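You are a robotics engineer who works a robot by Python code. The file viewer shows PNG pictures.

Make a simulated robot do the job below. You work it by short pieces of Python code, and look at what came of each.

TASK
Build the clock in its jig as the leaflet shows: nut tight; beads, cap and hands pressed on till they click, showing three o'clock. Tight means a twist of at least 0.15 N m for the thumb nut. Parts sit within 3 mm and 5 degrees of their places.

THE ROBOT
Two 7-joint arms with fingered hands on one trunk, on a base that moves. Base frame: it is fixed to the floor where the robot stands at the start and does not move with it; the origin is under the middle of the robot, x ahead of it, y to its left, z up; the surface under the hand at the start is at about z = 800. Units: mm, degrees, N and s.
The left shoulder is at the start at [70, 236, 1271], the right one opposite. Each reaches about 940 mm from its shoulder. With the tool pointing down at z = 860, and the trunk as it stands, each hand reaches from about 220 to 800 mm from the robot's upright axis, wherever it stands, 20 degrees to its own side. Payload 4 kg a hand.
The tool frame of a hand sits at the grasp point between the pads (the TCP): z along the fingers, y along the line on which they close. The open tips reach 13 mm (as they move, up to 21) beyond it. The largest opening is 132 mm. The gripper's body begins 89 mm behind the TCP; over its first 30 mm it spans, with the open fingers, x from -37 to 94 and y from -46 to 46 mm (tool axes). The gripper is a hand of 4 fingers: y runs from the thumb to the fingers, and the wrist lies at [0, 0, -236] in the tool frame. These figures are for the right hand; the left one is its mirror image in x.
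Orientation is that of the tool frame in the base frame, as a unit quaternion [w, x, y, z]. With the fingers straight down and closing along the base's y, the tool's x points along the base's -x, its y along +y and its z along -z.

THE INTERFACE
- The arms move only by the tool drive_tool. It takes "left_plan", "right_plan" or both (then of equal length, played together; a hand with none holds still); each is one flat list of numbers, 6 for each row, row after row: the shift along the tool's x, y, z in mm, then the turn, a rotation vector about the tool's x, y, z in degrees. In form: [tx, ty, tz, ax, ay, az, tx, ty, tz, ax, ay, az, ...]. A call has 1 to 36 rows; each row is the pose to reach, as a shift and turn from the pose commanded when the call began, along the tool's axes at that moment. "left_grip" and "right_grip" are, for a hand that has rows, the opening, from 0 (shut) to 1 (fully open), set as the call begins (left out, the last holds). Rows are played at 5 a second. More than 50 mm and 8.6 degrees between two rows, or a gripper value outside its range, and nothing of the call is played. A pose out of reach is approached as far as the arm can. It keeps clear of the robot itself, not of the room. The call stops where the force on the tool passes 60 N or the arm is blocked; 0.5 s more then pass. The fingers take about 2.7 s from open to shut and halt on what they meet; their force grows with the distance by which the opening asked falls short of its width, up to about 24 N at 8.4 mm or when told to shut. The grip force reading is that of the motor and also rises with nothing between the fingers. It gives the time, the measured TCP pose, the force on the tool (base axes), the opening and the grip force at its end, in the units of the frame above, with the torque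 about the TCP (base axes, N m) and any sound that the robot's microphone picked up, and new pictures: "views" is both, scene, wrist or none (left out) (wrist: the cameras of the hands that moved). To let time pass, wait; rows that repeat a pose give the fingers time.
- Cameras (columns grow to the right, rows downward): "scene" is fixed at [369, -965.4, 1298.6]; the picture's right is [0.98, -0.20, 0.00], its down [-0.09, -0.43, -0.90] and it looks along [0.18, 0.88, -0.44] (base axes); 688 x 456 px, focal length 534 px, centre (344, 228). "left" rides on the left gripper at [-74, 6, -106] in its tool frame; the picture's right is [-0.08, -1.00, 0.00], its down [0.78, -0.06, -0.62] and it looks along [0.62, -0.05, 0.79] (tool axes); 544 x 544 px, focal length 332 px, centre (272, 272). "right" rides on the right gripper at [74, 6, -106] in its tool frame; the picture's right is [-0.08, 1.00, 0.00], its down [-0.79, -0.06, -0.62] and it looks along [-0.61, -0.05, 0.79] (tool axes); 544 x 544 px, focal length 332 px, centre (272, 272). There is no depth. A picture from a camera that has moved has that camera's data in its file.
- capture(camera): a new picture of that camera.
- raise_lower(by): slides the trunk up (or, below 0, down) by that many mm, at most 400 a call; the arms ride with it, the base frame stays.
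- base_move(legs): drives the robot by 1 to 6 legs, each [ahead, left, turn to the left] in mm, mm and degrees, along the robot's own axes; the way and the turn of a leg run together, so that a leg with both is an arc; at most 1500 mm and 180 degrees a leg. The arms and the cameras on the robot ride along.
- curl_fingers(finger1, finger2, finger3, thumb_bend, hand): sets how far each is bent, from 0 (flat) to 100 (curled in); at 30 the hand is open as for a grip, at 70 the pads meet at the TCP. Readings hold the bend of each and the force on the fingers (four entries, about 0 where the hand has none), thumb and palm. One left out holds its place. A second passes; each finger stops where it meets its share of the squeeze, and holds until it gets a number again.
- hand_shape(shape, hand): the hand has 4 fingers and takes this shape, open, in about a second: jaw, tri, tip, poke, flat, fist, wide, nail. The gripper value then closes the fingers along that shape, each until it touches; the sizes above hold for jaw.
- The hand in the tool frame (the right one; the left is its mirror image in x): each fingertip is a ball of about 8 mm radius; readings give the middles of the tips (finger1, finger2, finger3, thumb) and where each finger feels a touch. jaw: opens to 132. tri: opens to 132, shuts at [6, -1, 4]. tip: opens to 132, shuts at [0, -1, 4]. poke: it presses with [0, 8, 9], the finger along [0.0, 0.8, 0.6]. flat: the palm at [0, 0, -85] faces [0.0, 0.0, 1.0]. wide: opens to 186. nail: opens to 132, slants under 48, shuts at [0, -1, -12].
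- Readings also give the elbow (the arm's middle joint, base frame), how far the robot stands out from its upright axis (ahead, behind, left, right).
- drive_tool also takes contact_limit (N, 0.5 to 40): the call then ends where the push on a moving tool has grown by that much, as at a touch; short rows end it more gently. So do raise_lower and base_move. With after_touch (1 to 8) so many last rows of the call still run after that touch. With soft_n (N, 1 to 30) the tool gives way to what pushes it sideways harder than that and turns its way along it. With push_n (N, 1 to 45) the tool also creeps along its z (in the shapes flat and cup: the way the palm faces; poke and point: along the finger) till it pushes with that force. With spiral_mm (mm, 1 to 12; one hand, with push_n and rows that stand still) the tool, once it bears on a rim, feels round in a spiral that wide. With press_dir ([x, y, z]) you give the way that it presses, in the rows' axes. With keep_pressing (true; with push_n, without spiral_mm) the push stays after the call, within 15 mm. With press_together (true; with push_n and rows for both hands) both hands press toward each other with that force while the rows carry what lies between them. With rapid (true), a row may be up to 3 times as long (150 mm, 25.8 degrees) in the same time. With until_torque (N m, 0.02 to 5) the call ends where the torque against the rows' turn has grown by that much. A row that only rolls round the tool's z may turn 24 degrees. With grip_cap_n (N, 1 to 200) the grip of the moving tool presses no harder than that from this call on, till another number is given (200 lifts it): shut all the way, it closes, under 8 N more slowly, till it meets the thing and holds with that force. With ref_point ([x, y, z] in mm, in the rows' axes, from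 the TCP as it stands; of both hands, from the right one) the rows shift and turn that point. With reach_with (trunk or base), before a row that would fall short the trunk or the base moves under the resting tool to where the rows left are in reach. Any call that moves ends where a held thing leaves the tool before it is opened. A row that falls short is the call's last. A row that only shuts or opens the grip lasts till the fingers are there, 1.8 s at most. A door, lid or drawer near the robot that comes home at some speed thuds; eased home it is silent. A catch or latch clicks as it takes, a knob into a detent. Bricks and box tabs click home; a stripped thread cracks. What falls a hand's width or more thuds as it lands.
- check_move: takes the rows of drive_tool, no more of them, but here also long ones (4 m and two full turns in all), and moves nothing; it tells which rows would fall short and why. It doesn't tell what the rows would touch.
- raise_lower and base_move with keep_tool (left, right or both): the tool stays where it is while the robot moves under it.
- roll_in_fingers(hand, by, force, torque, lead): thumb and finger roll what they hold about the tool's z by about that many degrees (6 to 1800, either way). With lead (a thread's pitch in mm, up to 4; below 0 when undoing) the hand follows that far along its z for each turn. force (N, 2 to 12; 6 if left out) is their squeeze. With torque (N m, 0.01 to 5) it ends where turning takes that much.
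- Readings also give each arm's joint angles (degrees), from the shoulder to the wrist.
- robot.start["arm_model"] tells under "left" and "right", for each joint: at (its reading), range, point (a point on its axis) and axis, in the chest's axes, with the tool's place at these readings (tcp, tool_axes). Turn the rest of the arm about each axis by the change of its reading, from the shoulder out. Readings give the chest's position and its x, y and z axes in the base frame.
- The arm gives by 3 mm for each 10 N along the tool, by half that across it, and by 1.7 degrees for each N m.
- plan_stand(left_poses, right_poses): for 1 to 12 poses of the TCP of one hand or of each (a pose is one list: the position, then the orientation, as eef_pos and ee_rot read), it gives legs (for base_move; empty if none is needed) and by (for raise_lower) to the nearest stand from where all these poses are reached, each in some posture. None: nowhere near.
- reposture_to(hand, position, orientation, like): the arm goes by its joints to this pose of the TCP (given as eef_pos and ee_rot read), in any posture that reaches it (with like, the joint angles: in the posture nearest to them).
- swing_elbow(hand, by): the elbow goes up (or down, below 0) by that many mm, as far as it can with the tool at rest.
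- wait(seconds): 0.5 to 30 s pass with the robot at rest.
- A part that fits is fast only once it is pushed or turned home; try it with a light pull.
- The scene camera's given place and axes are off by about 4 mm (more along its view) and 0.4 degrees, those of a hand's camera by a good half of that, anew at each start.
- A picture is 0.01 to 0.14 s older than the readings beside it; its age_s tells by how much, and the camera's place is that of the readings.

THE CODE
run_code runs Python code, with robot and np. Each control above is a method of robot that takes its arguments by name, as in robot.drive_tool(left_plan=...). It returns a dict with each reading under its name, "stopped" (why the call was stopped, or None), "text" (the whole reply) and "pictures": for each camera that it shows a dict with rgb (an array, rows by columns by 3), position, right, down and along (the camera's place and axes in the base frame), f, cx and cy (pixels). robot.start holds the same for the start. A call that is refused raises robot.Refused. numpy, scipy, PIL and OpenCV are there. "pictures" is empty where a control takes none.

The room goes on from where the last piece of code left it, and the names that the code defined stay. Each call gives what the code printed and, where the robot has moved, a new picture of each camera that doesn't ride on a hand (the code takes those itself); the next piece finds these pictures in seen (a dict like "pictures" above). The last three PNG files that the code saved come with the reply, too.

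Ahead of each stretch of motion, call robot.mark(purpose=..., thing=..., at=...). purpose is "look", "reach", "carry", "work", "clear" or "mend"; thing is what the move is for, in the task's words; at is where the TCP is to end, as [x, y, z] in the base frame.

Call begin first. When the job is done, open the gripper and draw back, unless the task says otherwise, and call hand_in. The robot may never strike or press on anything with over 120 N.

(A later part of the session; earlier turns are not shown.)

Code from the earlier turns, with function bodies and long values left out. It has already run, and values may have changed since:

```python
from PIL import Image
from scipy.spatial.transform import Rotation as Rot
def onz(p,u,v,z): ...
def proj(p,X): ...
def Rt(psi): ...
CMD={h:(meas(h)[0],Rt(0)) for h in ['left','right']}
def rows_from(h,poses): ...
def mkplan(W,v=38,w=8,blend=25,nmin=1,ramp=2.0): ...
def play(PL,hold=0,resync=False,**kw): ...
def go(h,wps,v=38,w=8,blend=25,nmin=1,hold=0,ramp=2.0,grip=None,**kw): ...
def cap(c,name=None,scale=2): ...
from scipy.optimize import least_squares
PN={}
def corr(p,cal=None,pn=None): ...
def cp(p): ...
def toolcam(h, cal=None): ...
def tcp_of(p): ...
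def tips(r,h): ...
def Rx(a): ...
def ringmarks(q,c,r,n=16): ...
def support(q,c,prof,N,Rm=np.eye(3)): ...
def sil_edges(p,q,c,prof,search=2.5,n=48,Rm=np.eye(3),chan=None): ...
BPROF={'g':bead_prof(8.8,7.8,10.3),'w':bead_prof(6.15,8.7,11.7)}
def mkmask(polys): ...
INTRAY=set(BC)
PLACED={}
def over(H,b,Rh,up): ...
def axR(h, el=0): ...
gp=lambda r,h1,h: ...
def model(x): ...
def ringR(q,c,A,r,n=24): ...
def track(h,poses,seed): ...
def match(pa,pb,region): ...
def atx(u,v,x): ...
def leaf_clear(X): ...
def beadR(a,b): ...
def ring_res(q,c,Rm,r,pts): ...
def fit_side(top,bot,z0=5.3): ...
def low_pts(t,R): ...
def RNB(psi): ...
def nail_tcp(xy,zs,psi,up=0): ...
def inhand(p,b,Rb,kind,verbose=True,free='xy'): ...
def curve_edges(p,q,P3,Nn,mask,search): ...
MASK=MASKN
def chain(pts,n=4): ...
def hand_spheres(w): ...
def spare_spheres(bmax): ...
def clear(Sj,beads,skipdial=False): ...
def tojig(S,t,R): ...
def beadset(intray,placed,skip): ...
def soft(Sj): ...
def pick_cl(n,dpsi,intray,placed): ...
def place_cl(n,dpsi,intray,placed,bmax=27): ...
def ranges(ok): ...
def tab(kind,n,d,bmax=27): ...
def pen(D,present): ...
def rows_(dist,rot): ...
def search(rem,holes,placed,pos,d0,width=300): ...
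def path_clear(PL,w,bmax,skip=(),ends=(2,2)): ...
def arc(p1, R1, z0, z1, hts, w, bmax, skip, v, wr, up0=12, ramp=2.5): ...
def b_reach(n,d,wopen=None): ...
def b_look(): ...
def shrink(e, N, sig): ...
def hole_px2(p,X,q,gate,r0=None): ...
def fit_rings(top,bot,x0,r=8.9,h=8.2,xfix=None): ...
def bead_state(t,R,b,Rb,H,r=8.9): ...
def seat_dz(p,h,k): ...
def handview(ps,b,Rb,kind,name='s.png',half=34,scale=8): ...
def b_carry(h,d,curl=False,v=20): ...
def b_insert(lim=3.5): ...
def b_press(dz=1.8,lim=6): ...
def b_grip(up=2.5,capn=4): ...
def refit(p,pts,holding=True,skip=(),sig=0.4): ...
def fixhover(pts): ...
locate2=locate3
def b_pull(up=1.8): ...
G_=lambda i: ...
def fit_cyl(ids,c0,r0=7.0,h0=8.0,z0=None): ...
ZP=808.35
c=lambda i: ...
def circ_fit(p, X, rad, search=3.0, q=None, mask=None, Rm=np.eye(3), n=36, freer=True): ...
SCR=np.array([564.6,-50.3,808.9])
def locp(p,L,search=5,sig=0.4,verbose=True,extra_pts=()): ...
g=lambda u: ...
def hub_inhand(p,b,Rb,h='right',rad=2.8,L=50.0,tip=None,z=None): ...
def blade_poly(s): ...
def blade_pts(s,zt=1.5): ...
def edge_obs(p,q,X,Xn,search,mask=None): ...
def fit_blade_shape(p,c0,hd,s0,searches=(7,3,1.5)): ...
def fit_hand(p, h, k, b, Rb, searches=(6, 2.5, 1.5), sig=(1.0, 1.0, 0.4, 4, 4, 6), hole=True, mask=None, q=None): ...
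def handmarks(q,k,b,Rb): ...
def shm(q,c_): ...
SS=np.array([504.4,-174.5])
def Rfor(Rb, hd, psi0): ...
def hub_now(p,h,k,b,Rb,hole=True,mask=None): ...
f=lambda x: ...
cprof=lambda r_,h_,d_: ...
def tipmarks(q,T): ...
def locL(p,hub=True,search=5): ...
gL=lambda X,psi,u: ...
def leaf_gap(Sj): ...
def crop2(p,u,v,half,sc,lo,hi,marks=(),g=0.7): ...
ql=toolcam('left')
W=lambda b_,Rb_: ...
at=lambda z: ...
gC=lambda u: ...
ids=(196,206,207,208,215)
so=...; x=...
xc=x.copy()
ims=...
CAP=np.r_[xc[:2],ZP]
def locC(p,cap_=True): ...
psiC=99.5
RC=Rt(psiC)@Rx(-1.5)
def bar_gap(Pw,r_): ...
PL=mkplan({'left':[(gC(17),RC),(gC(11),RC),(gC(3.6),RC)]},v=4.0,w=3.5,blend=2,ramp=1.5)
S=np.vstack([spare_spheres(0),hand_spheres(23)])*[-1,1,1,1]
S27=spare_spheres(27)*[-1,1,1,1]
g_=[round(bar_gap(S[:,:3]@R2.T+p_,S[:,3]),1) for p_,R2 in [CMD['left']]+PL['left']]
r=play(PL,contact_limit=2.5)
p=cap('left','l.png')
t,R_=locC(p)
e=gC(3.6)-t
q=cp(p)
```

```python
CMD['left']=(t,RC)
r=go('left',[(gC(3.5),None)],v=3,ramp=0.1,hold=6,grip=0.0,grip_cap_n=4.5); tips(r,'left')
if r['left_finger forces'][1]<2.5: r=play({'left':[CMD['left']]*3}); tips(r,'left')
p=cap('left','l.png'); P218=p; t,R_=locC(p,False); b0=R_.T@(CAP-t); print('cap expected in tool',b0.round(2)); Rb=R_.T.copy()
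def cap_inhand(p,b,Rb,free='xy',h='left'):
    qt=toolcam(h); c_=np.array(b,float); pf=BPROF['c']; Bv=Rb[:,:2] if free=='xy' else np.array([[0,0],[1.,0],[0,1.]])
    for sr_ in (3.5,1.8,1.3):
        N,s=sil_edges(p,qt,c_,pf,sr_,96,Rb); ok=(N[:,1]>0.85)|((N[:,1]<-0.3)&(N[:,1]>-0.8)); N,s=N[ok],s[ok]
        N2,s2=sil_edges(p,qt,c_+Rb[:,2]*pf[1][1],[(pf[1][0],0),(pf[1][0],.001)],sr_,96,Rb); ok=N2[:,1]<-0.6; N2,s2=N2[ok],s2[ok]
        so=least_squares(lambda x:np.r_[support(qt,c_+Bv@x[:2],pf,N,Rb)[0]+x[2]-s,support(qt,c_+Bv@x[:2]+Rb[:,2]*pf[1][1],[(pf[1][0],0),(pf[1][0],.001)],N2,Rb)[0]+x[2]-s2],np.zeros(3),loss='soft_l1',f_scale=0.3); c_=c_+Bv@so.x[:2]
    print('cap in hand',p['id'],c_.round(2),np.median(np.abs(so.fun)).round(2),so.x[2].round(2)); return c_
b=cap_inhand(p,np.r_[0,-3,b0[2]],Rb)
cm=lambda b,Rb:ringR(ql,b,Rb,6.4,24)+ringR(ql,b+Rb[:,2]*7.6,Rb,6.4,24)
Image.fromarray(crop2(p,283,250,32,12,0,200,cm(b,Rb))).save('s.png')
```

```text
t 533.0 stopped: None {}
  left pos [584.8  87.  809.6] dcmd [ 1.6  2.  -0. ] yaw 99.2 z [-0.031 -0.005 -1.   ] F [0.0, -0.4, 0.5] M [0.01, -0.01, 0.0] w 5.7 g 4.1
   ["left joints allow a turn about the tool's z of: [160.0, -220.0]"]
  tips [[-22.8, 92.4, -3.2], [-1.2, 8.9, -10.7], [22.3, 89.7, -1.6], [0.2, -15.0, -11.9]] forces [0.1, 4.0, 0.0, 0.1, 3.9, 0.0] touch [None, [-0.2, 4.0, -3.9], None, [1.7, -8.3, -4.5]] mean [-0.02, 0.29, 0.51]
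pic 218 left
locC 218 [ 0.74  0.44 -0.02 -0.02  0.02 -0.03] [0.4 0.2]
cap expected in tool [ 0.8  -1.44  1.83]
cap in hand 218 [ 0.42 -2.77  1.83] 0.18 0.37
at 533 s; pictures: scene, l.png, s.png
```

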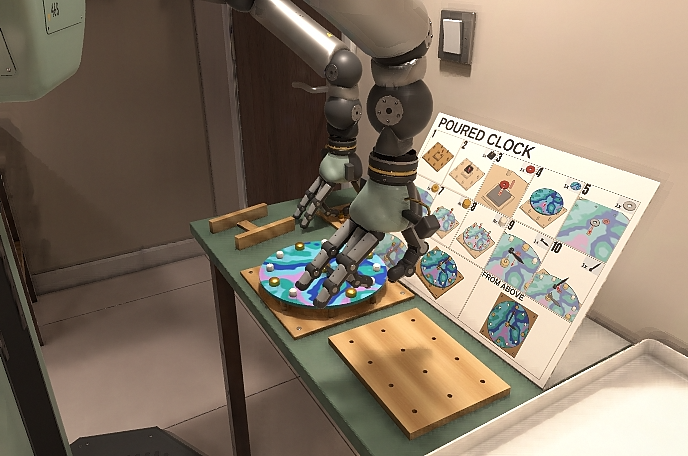

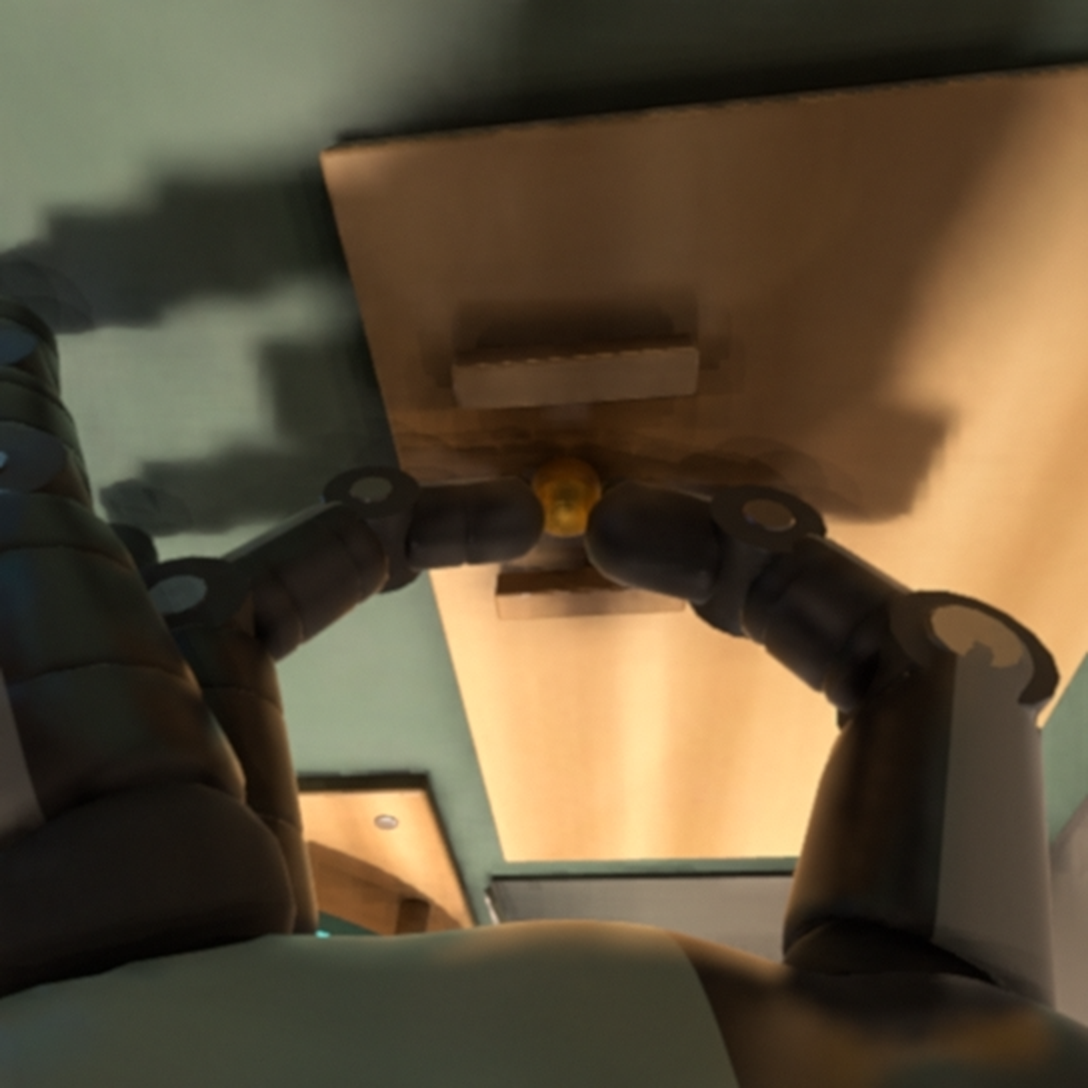

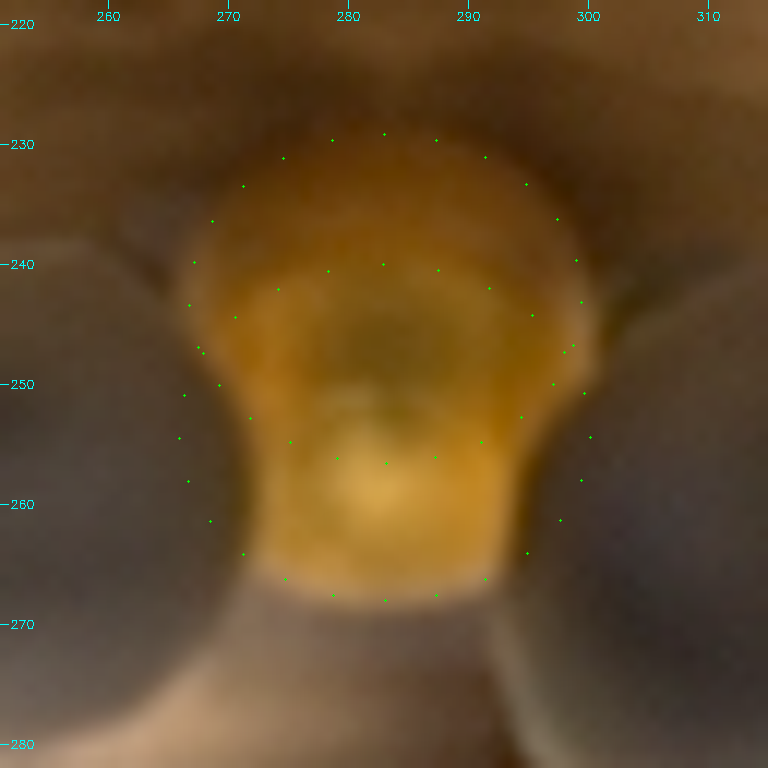

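```python
b=cap_inhand(p,np.r_[0.2,-2.8,1.5],Rb)
p0,R0=CMD['left']; p1=np.r_[SS,870.0]-RC@b
PL=mkplan({'left':[(p0+[0,0,52],None),(np.r_[(p0[:2]*0.6+p1[:2]*0.4),880],None),(np.r_[p1[:2],885],None),(p1,None)]},v=20,w=6,blend=12,ramp=3.5)
SL=np.vstack([hand_spheres(13),spare_spheres(27)])*[-1,1,1,1]
o=[]
for p_,R2 in PL['left']:
    Sj=tojig(SL,p_,R2); cl=clear(Sj,beadset(INTRAY,PLACED,None)); o.append((round(float(min(cl.values()))),round(leaf_gap(Sj)),round(bar_gap(SL[:,:3]@R2.T+p_,SL[:,3]))))
print(o); ck=robot.check_move(left_plan=rows_from('left',PL['left']+[(p1-[0,0,13],RC)]))['text']; print(ck)
assert ck.startswith('every row') and np.min(o)>=7
robot.mark(purpose='carry',thing='cap',at=list(map(float,p1-[0,0,9])))
r=play(PL); tips(r,'left')
p=cap('left','l.png'); pr=cap('right'); t,R_=locate2(p,holding=True,tray=False); b2=cap_inhand(p,b,Rb,'yz'); c_=t+R_@b2; print('cap-shaft',(c_-np.r_[SS,0]).round(2))
locate2(pr); q=cp(pr); A=R_@Rb
i1=crop2(p,283,240,36,10,0,220,cm(b2,Rb)+shm(cp(p),SS)); i2=crop2(pr,*proj(q,np.r_[SS,866]),24,15,0,255,ringR(q,c_,A,6.4,24)+ringR(q,c_+A[:,2]*7.6,A,6.4,24)+shm(q,SS))
Image.fromarray(np.hstack([i1,i2])).save('s.png')
```

```text
cap in hand 218 [ 0.19 -2.74  1.5 ] 0.19 0.32
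[(103, 132, 8), (103, 132, 10), (104, 132, 16), (107, 132, 28), (97, 123, 33), (81, 112, 30), (66, 102, 35), (53, 94, 44), (43, 87, 54), (36, 76, 64), (28, 68, 74), (27, 64, 84), (31, 64, 95), (32, 68, 106), (30, 75, 117), (28, 85, 128), (32, 95, 140), (26, 105, 151), (24, 110, 158), (16, 106, 155), (14, 105, 154)]
every row is in reach
left fingertips at the last pose, as now bent (base frame): [[407.0, -165.0, 865.0], [493.0, -174.0, 871.0], [418.0, -209.0, 864.0], [517.0, -170.0, 871.0]]
t 537.5 stopped: None {}
  left pos [ 501.9 -172.9  872.8] dcmd [0.2 1.9 1.2] yaw 99.3 z [-0.031 -0.003 -1.   ] F [-0.2, 0.8, 0.0] M [0.03, -0.03, 0.01] w 5.0 g 4.7
   ["left joints allow a turn about the tool's z of: [190.0, -180.0]"]
  tips [[-22.8, 88.2, -1.2], [-1.2, 8.9, -10.7], [22.8, 87.1, -0.6], [0.2, -15.0, -11.9]] forces [0.1, 4.2, 0.0, 0.0, 4.0, 0.0] touch [None, [-0.3, 3.2, -4.2], None, [0.1, -9.1, -3.6]] mean None
pic 219 left
pic 220 right
locate 219 [ 0.8   1.13 -0.16  0.04  0.1  -0.02] {'12': 1.0, '3': 0.5, '6': 1.1, '11': 0.8, '7': 1.0, '4': 0.9} {} {'rim': (97, 0.32), 'red': (30, 0.26)}
cap in hand 219 [ 0.19 -3.22  1.6 ] 0.28 0.18
cap-shaft [  1.27   1.47 870.28]
locate 220 [ 0.01 -0.13  0.19  0.05 -0.04  0.06] {'3': 1.8, '4': 1.3} {'g1': 0.2, 'g2': 0.1, 'g3': 0.1, 'w0': 0.1, 'w1': 0.1, 'w3': 0.0, 'w4': 0.1, 'w6': 0.1, 'w7': 0.2} {}
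at 538 s; pictures: scene, l.png, s.png
```

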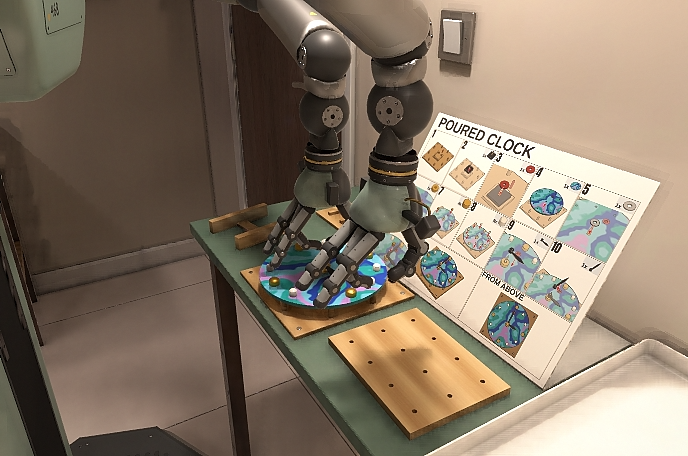

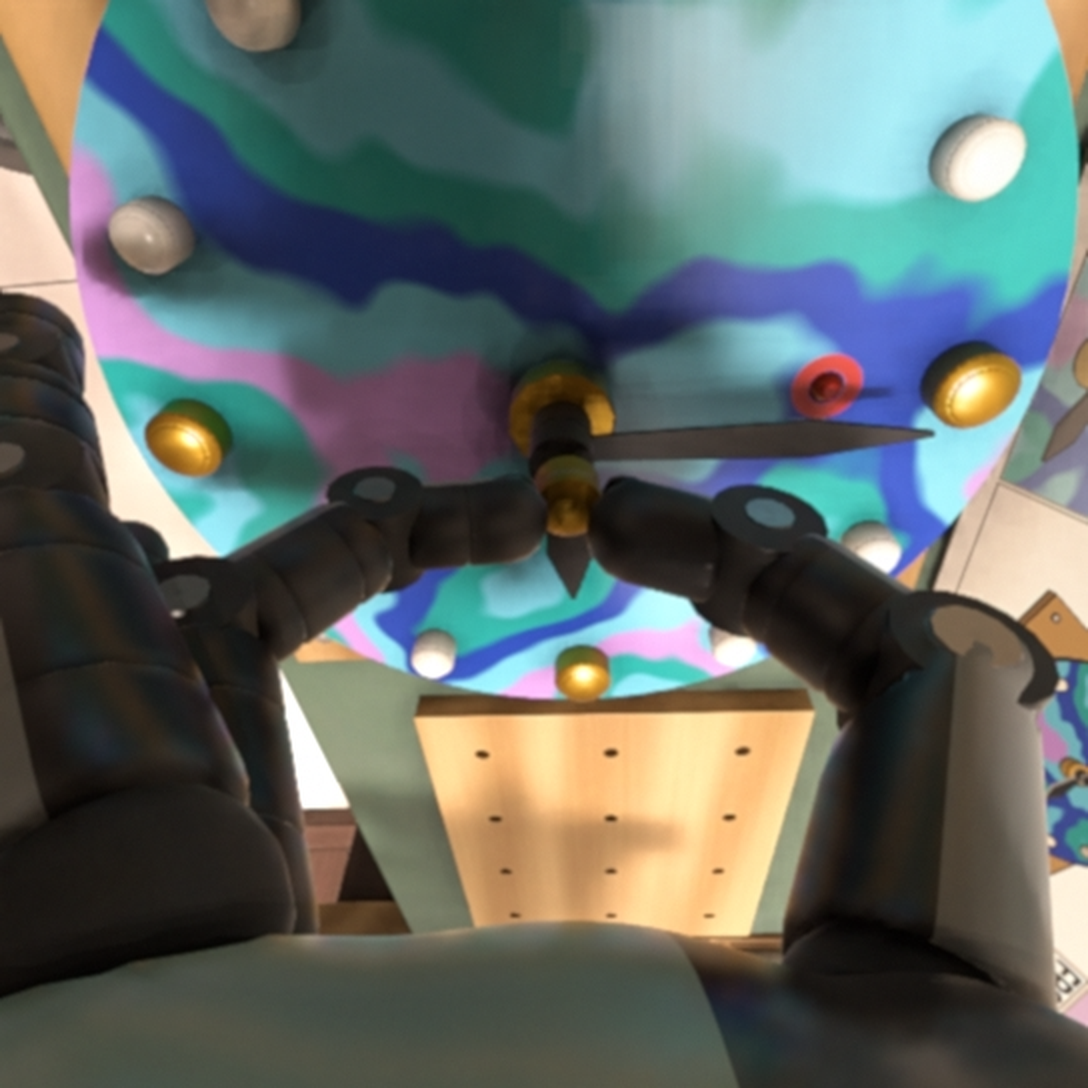

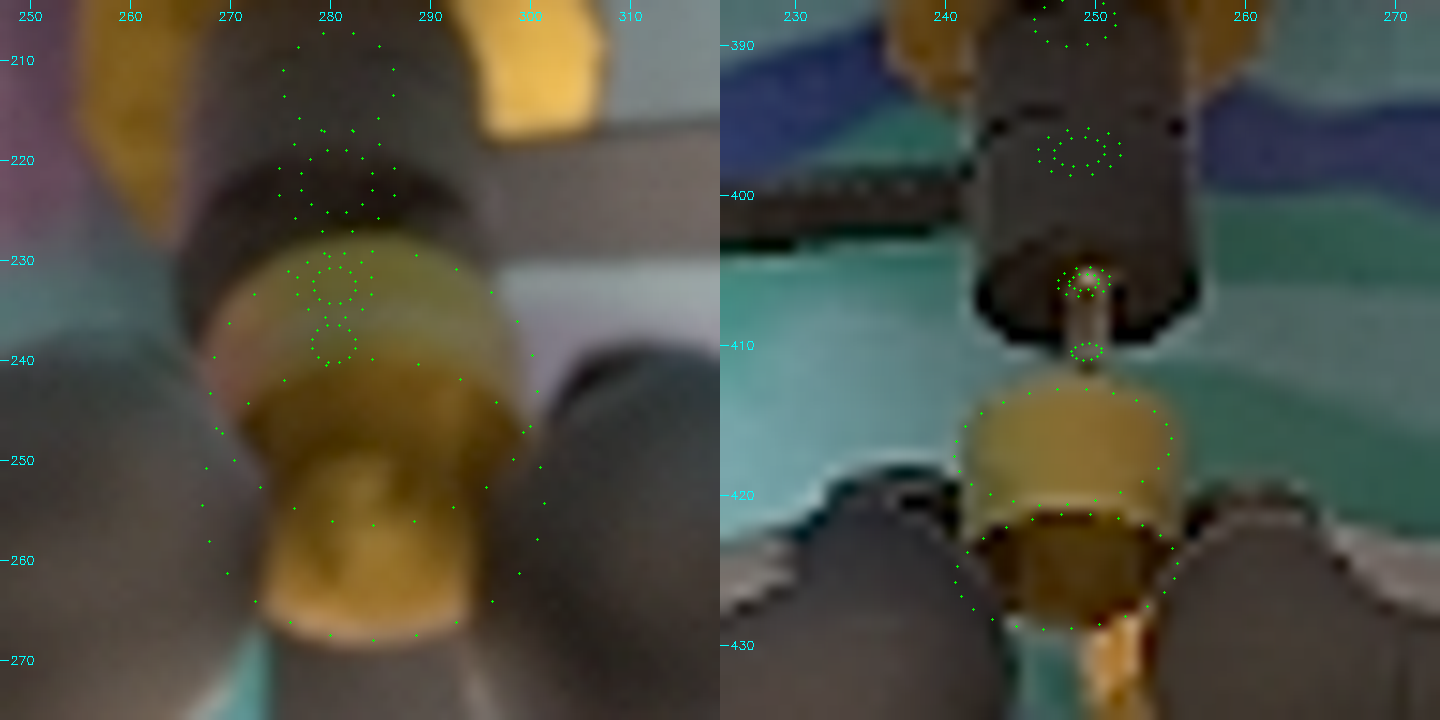

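```python
qL=cp(p); qR=cp(pr)
def ext(q,c_,A,rr):
    uv=np.array(ringR(q,c_,A,rr,180)); return uv[:,0].min(),uv[:,0].max(),uv[:,1].min(),uv[:,1].max()
print('hub top L',np.round(ext(qL,np.r_[SS,861],np.eye(3),6.9),1),'R',np.round(ext(qR,np.r_[SS,861],np.eye(3),6.9),1))
def capres(x):
    c0=np.r_[SS,869]+x[:3]; A=Rot.from_rotvec([x[3],x[4],0],degrees=True).as_matrix(); h_,rr=x[5],x[6]
    bl,tl=ext(qL,c0,A,rr),ext(qL,c0+A[:,2]*h_,A,rr); br,tr=ext(qR,c0,A,rr),ext(qR,c0+A[:,2]*h_,A,rr)
    return np.r_[(np.array([bl[0],bl[1],bl[2],tl[2],tl[3]])-[267.0,299.2,227.5,240.3,268.2])/0.6,((tl[0]+tl[1])/2-284.3)/0.8,(np.array([br[0],br[1],br[2],tr[2],(tr[0]+tr[1])/2])-np.array([240.9,255.9,411.7,421.0,248.7])+[0.1,0.1,-0.2,-0.2,0.1])/0.35,x[3]/3,x[4]/3,(x[5]-8.3)/0.8,(x[6]-6.4)/0.2]
so=least_squares(capres,np.r_[1,1,0,0,0,8.3,6.4]); print(so.x.round(2),so.fun.round(1)); print('sd',np.sqrt(np.diag(np.linalg.inv(so.jac.T@so.jac))).round(2))
c_=np.r_[SS,869]+so.x[:3]; A=Rot.from_rotvec([so.x[3],so.x[4],0],degrees=True).as_matrix(); b=R_.T@(c_-t); Rb=R_.T@A; print('in tool',b.round(2),Rb[:,2].round(3)); HC,RCAP=so.x[5:7]
cm=lambda b,Rb:ringR(ql,b,Rb,RCAP,24)+ringR(ql,b+Rb[:,2]*HC,Rb,RCAP,24)
hubm=lambda q:ringmarks(q,np.r_[SS,861],6.9,24)+ringmarks(q,np.r_[SS,865],0.9,8)
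i1=crop2(p,283,240,36,10,0,160,cm(b,Rb)+hubm(qL)); i2=crop2(pr,*proj(qR,np.r_[SS,866]),24,15,0,200,ringR(qR,c_,A,RCAP,24)+ringR(qR,c_+A[:,2]*HC,A,RCAP,24)+hubm(qR))
Image.fromarray(np.hstack([i1,i2])).save('s.png')
```

```text
hub top L [263.9 297.1 218.5 247. ] R [241.6 256.9 402.  410.5]
[0.81 1.46 0.4  0.61 1.45 8.6  6.44] [-0.4  0.6  0.3 -0.2 -0.1 -0.9  0.6 -0.7 -0.1  0.1 -0.7  0.2  0.5  0.4
  0.2]
sd [0.14 0.3  0.29 1.61 1.47 0.31 0.09]
in tool [ 0.13 -2.79  2.5 ] [ 0.009  0.008 -1.   ]
at 538 s; pictures: s.png
```

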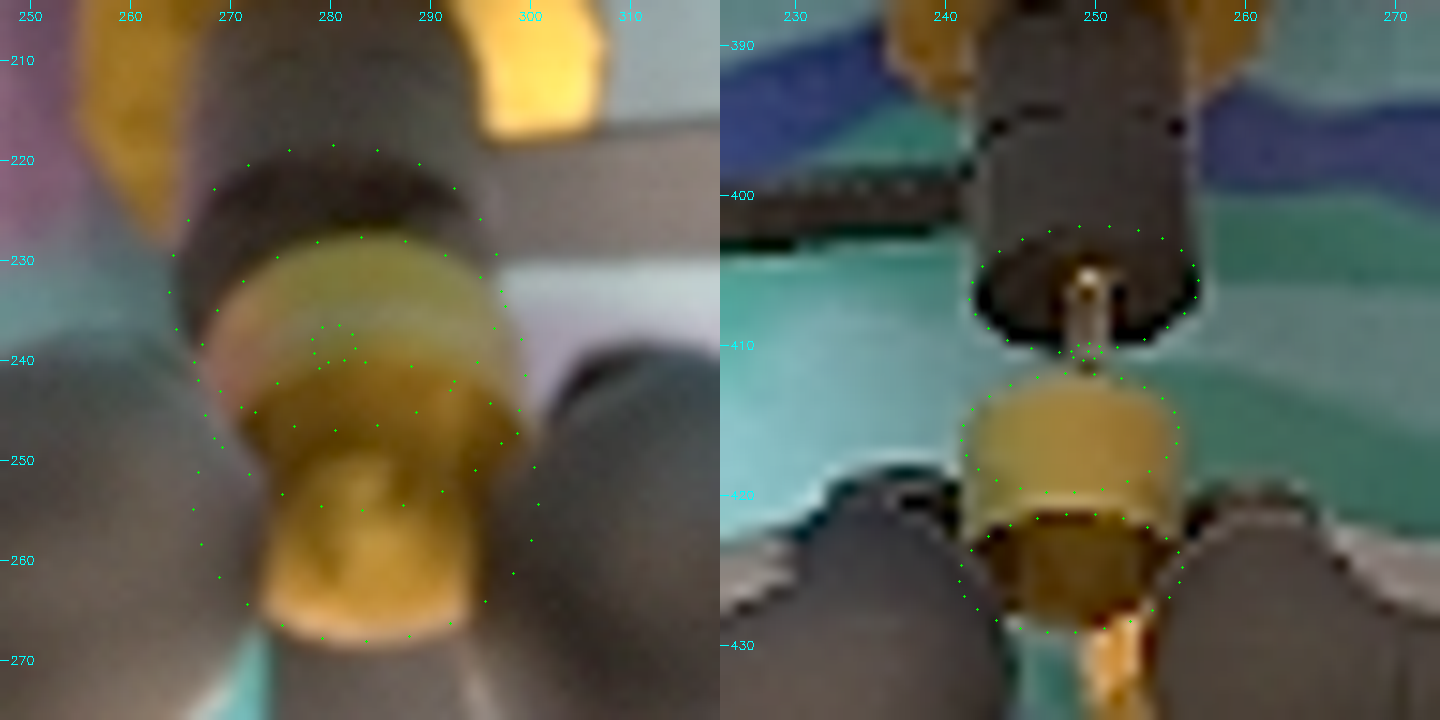

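```python
CMD['left']=(t,RC); at=lambda z:t+(np.r_[SS,z]-c_)
robot.mark(purpose='work',thing='cap',at=list(map(float,at(861))))
r=go('left',[(at(866.4),None)],v=1.4,ramp=0.8,contact_limit=2.5); tips(r,'left')
p=cap('left','l.png'); pr=cap('right'); t,R_=locate2(p,holding=True,tray=False); c_=t+R_@b; A=R_@Rb; print('cap-shaft',(c_-np.r_[SS,0]).round(2))
locate2(pr); qR=cp(pr); qL=cp(p)
i1=crop2(p,283,240,36,10,0,160,cm(b,Rb)+hubm(qL)); i2=crop2(pr,*proj(qR,np.r_[SS,866]),24,15,0,200,ringR(qR,c_,A,RCAP,24)+ringR(qR,c_+A[:,2]*HC,A,RCAP,24)+hubm(qR))
Image.fromarray(np.hstack([i1,i2])).save('s.png')
```

```text
t 538.7 stopped: None {}
  left pos [ 500.2 -174.   869.2] dcmd [-1.5  0.8  0.2] yaw 99.2 z [-0.031 -0.002 -1.   ] F [0.4, 0.2, 0.2] M [0.0, 0.0, 0.02] w 5.0 g 4.5
   ["left joints allow a turn about the tool's z of: [190.0, -180.0]"]
  tips [[-22.8, 88.2, -1.2], [-1.2, 8.9, -10.7], [22.8, 87.1, -0.6], [0.2, -15.0, -11.9]] forces [0.1, 4.3, 0.0, 0.0, 4.0, 0.0] touch [None, [-0.2, 2.8, -2.6], None, [-0.5, -9.2, -3.8]] mean None
pic 221 left
pic 222 right
locate 221 [ 0.56  0.76  0.09  0.03  0.06 -0.01] {'12': 1.1, '3': 0.4, '6': 0.9, '11': 0.9, '7': 0.7, '4': 0.9} {} {'rim': (84, 0.19), 'red': (30, 0.21)}
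cap-shaft [ -0.42  -0.66 866.99]
locate 222 [ 0.46 -1.37  0.25  0.12  0.01 -0.04] {'3': 1.9, '4': 1.4} {'g1': 0.2, 'g2': 0.1, 'g3': 0.1, 'w0': 0.1, 'w1': 0.1, 'w3': 0.1, 'w4': 0.1, 'w6': 0.1, 'w7': 0.2} {}
at 539 s; pictures: scene, l.png, s.png
```

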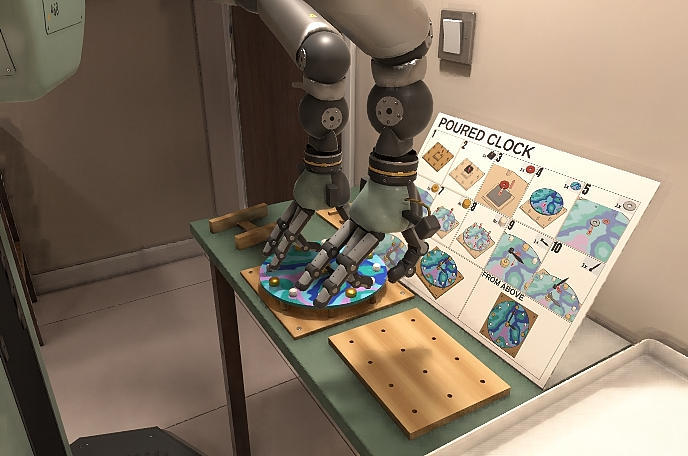

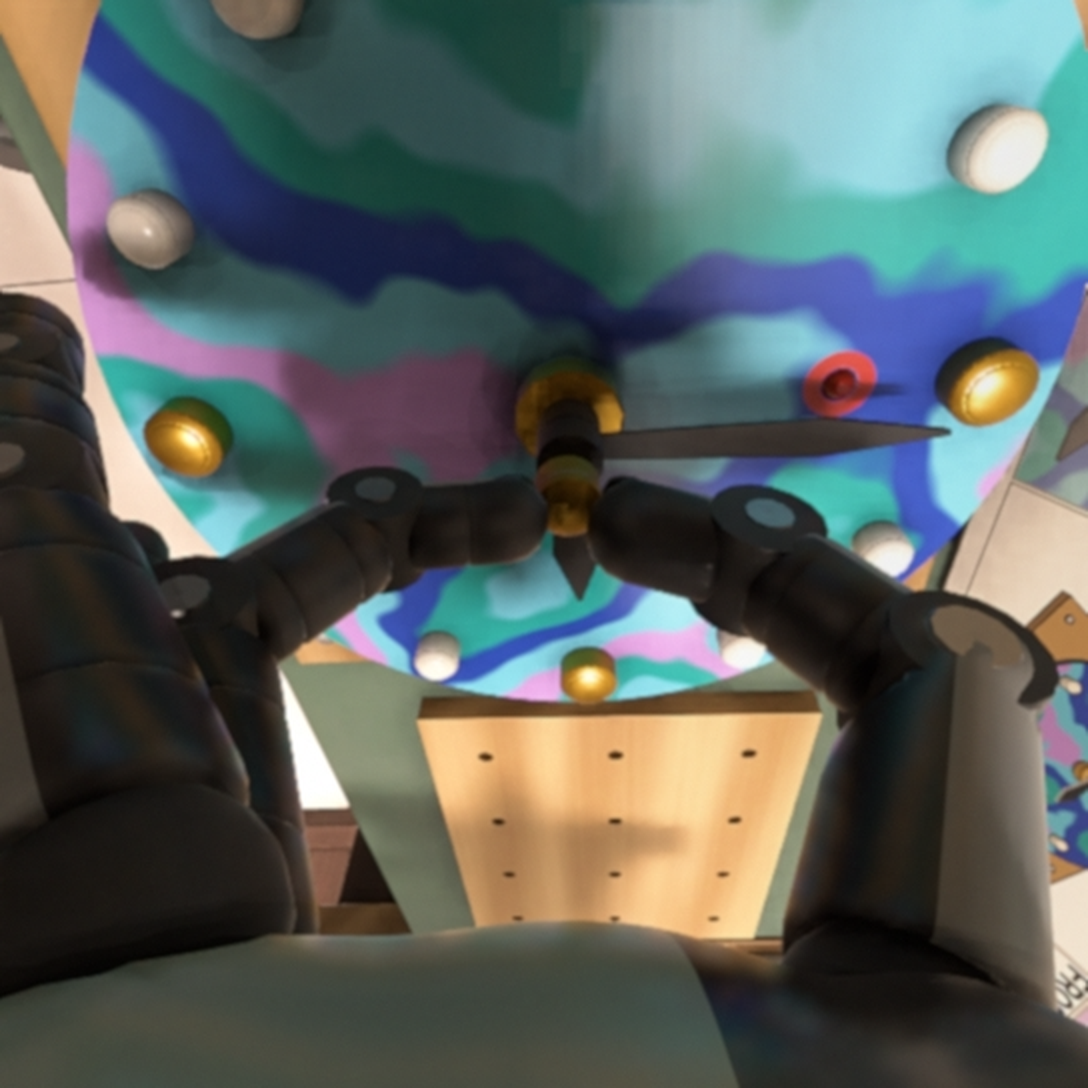

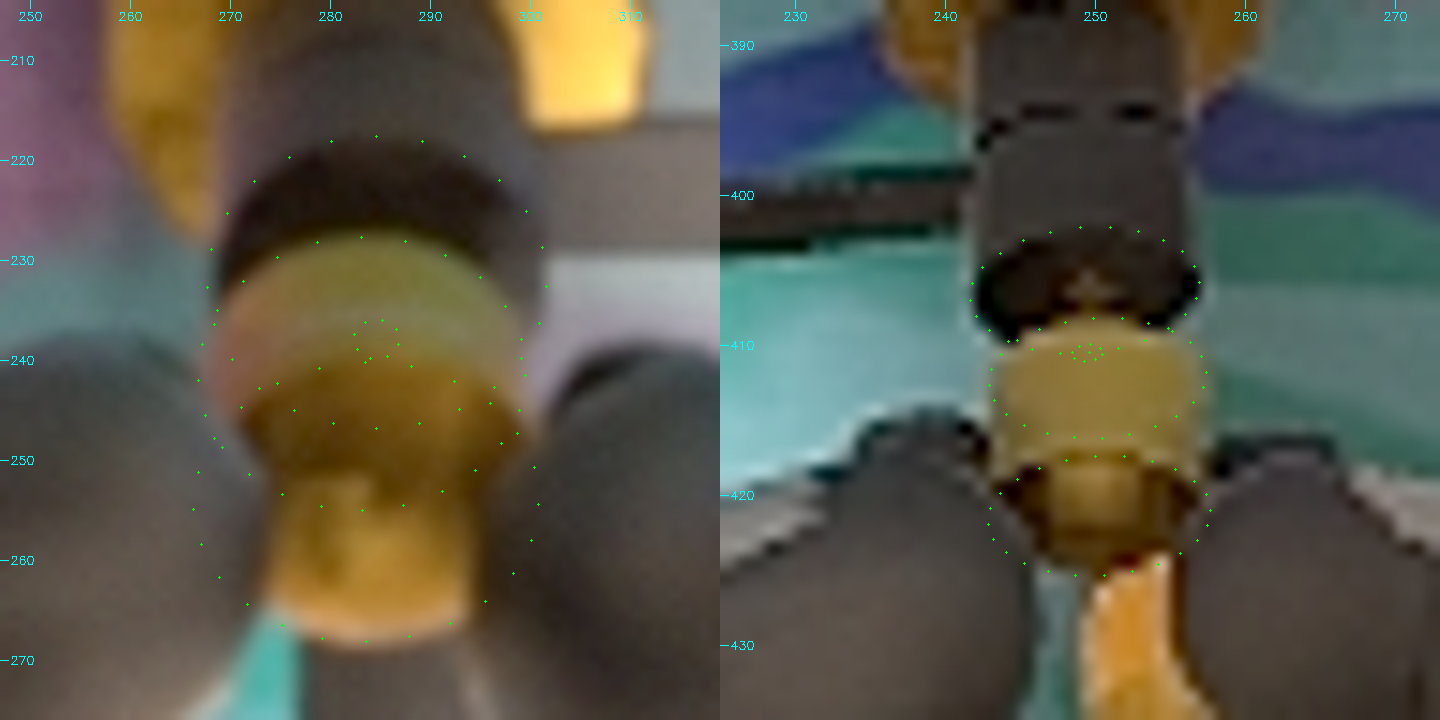

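```python
CMD['left']=(t,RC); at=lambda z:t+(np.r_[SS-[0.05,0.1],z]-c_)
r=go('left',[(at(866.2),None),(at(857.5),None)],v=1.0,blend=0.3,ramp=0.8,contact_limit=4.5,hold=1); tips(r,'left')
p=cap('left','l.png'); pr=cap('right'); t,R_=locate2(p,holding=True,tray=False); c_=t+R_@b; A=R_@Rb; print('cap-shaft',(c_-np.r_[SS,0]).round(2))
locate2(pr); qR=cp(pr); qL=cp(p)
i1=crop2(p,283,240,36,10,0,160,cm(b,Rb)+hubm(qL)); i2=crop2(pr,*proj(qR,np.r_[SS,866]),24,15,0,200,ringR(qR,c_,A,RCAP,24)+ringR(qR,c_+A[:,2]*HC,A,RCAP,24)+hubm(qR))
Image.fromarray(np.hstack([i1,i2])).save('s.png')
```

```text
t 540.9 stopped: stopped in row 8 (left hand): the force on the tool changed by as much as was asked; the commanded pose now lies on the row's line, as far along as the tool got {}
  left pos [ 501.3 -173.7  865.8] dcmd [0. 0. 0.] yaw 99.2 z [-0.031 -0.002 -1.   ] F [-0.4, 0.2, 0.4] M [0.01, -0.02, -0.05] w 5.0 g 4.9
   ["left joints allow a turn about the tool's z of: [190.0, -180.0]", "stopped in row 8 (left hand): the force on the tool changed by as much as was asked; the commanded pose now lies on the row's line, as far along as the tool got"]
  tips [[-22.8, 88.2, -1.2], [0.4, 9.5, -10.1], [22.8, 87.1, -0.6], [0.2, -15.0, -11.9]] forces [0.1, 4.9, 0.0, 0.0, 4.3, 0.0] touch [None, [-0.3, 4.0, -4.3], None, [0.1, -8.8, -4.1]] mean None
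pic 223 left
pic 224 right
locate 223 [ 0.79  0.58 -0.19  0.07  0.13 -0.04] {'12': 1.3, '3': 0.5, '6': 0.9, '11': 1.0, '7': 1.4, '4': 0.8} {} {'rim': (82, 0.27), 'red': (29, 0.25)}
cap-shaft [  0.33   0.24 862.84]
locate 224 [ 0.53 -1.43  0.04  0.1   0.03 -0.12] {'3': 1.3, '4': 1.1} {'g1': 0.1, 'g2': 0.0, 'g3': 0.1, 'w0': 0.1, 'w1': 0.0, 'w3': 0.0, 'w4': 0.1, 'w6': 0.1, 'w7': 0.1} {}
at 541 s; pictures: scene, l.png, s.png
```

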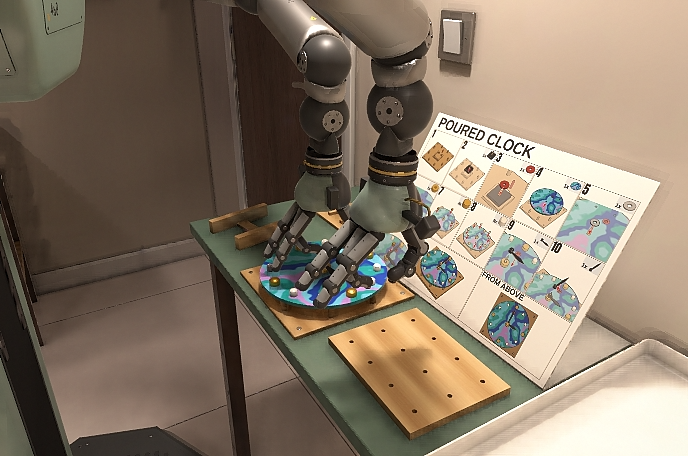

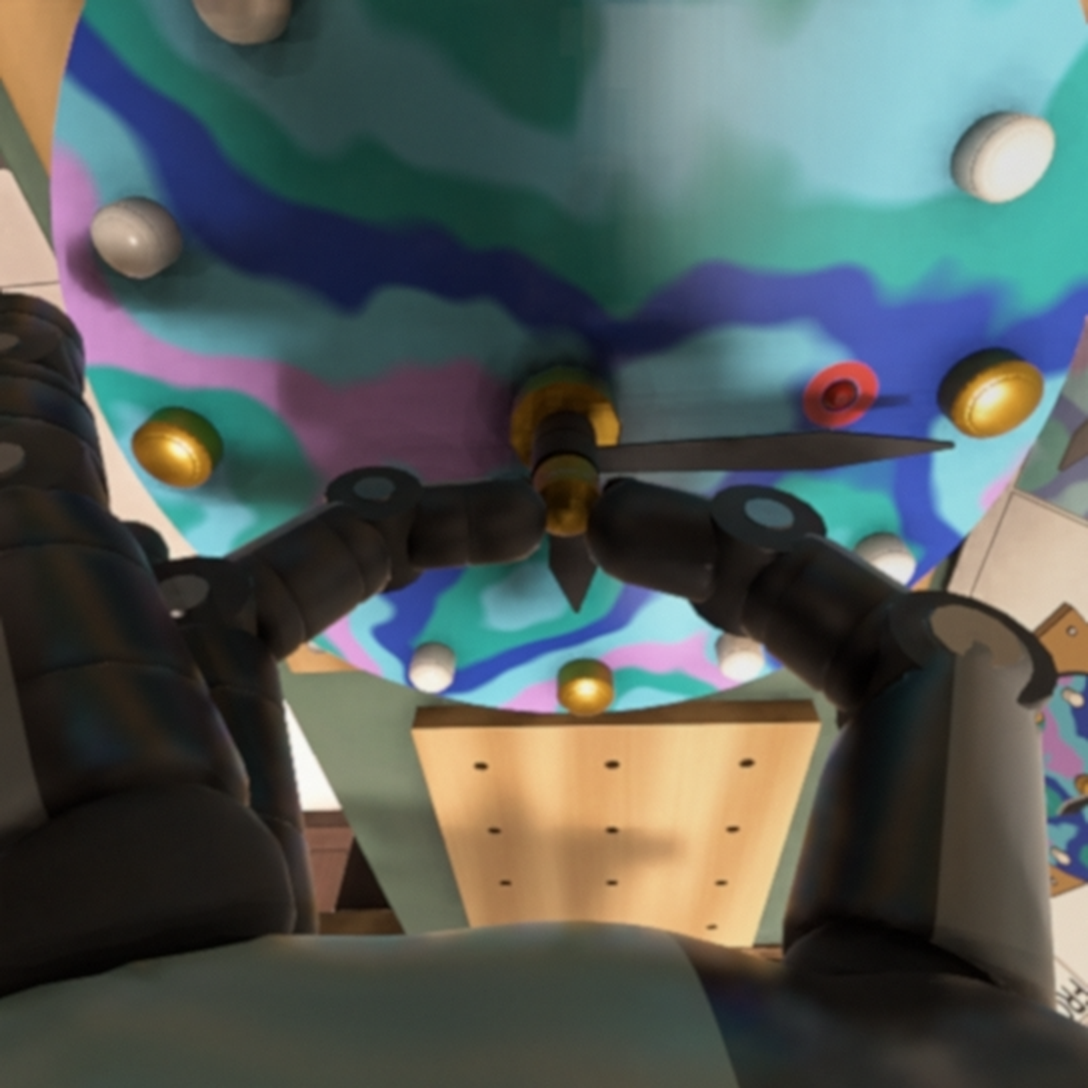

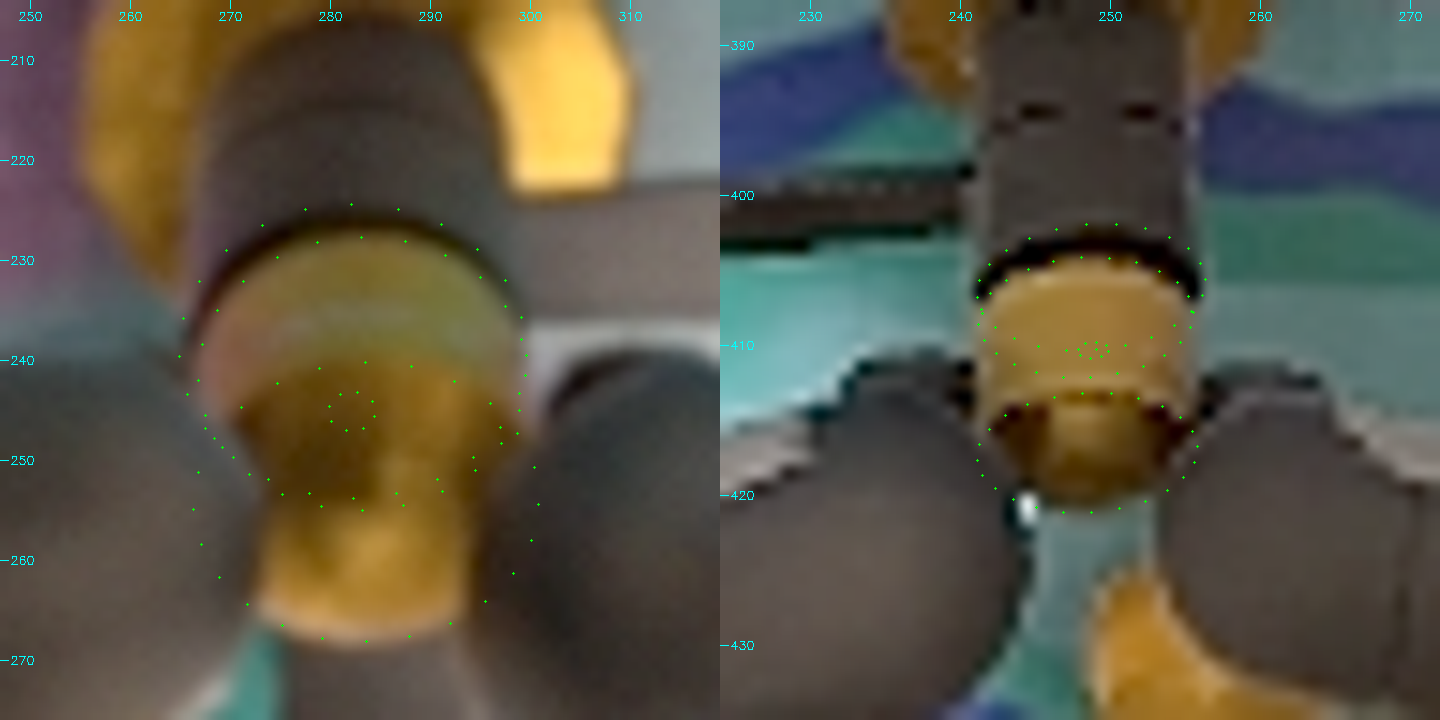

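```python
CMD['left']=(t,RC); at=lambda z:t+(np.r_[SS+[0.15,0.1],z]-c_)
r=go('left',[(at(857.3),None)],v=0.7,ramp=0.5,contact_limit=9,hold=2,grip_cap_n=8); tips(r,'left')
p=cap('left','l.png'); pr=cap('right'); t,R_=locate2(p,holding=True,tray=False); c_=t+R_@b; A=R_@Rb; print('cap-shaft',(c_-np.r_[SS,0]).round(2))
locate2(pr); qR=cp(pr); qL=cp(p)
i1=crop2(p,283,240,36,10,0,160,cm(b,Rb)+hubm(qL)); i2=crop2(pr,*proj(qR,np.r_[SS,866]),24,15,0,200,ringR(qR,c_,A,RCAP,24)+ringR(qR,c_+A[:,2]*HC,A,RCAP,24)+hubm(qR))
Image.fromarray(np.hstack([i1,i2])).save('s.png')
```

```text
t 543.3 stopped: stopped in row 9 (left hand): the force on the tool changed by as much as was asked; the commanded pose now lies on the row's line, as far along as the tool got {'heard': 'snap'}
  left pos [ 501.3 -173.5  865. ] dcmd [0. 0. 0.] yaw 99.2 z [-0.028 -0.002 -1.   ] F [-0.5, -0.7, 1.8] M [-0.01, 0.01, -0.04] w 5.4 g 7.7
   ["left joints allow a turn about the tool's z of: [190.0, -180.0]", 'heard: snap', "stopped in row 9 (left hand): the force on the tool changed by as much as was asked; the commanded pose now lies on the row's line, as far along as the tool got"]
  tips [[-23.2, 77.9, 3.9], [0.7, 8.7, -11.2], [23.2, 78.5, 2.6], [0.2, -15.0, -11.9]] forces [0.1, 7.6, 0.0, 0.1, 7.1, 0.0] touch [None, [0.1, 3.1, -3.8], None, [-0.2, -9.1, -4.1]] mean None
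pic 225 left
pic 226 right
locate 225 [-0.43 -0.06  1.79  0.05  0.01 -0.05] {'12': 1.1, '3': 0.5, '6': 1.2, '11': 1.1, '7': 0.8, '4': 0.8} {} {'rim': (79, 0.22), 'red': (29, 0.26)}
cap-shaft [  0.21   0.17 861.22]
locate 226 [ 0.71 -1.45  0.07  0.1   0.03 -0.17] {'3': 1.7, '4': 1.2} {'g1': 0.1, 'g2': 0.0, 'g3': 0.1, 'w0': 0.1, 'w1': 0.0, 'w3': 0.0, 'w4': 0.1, 'w6': 0.1, 'w7': 0.1} {}
at 543 s; pictures: scene, l.png, s.png
```

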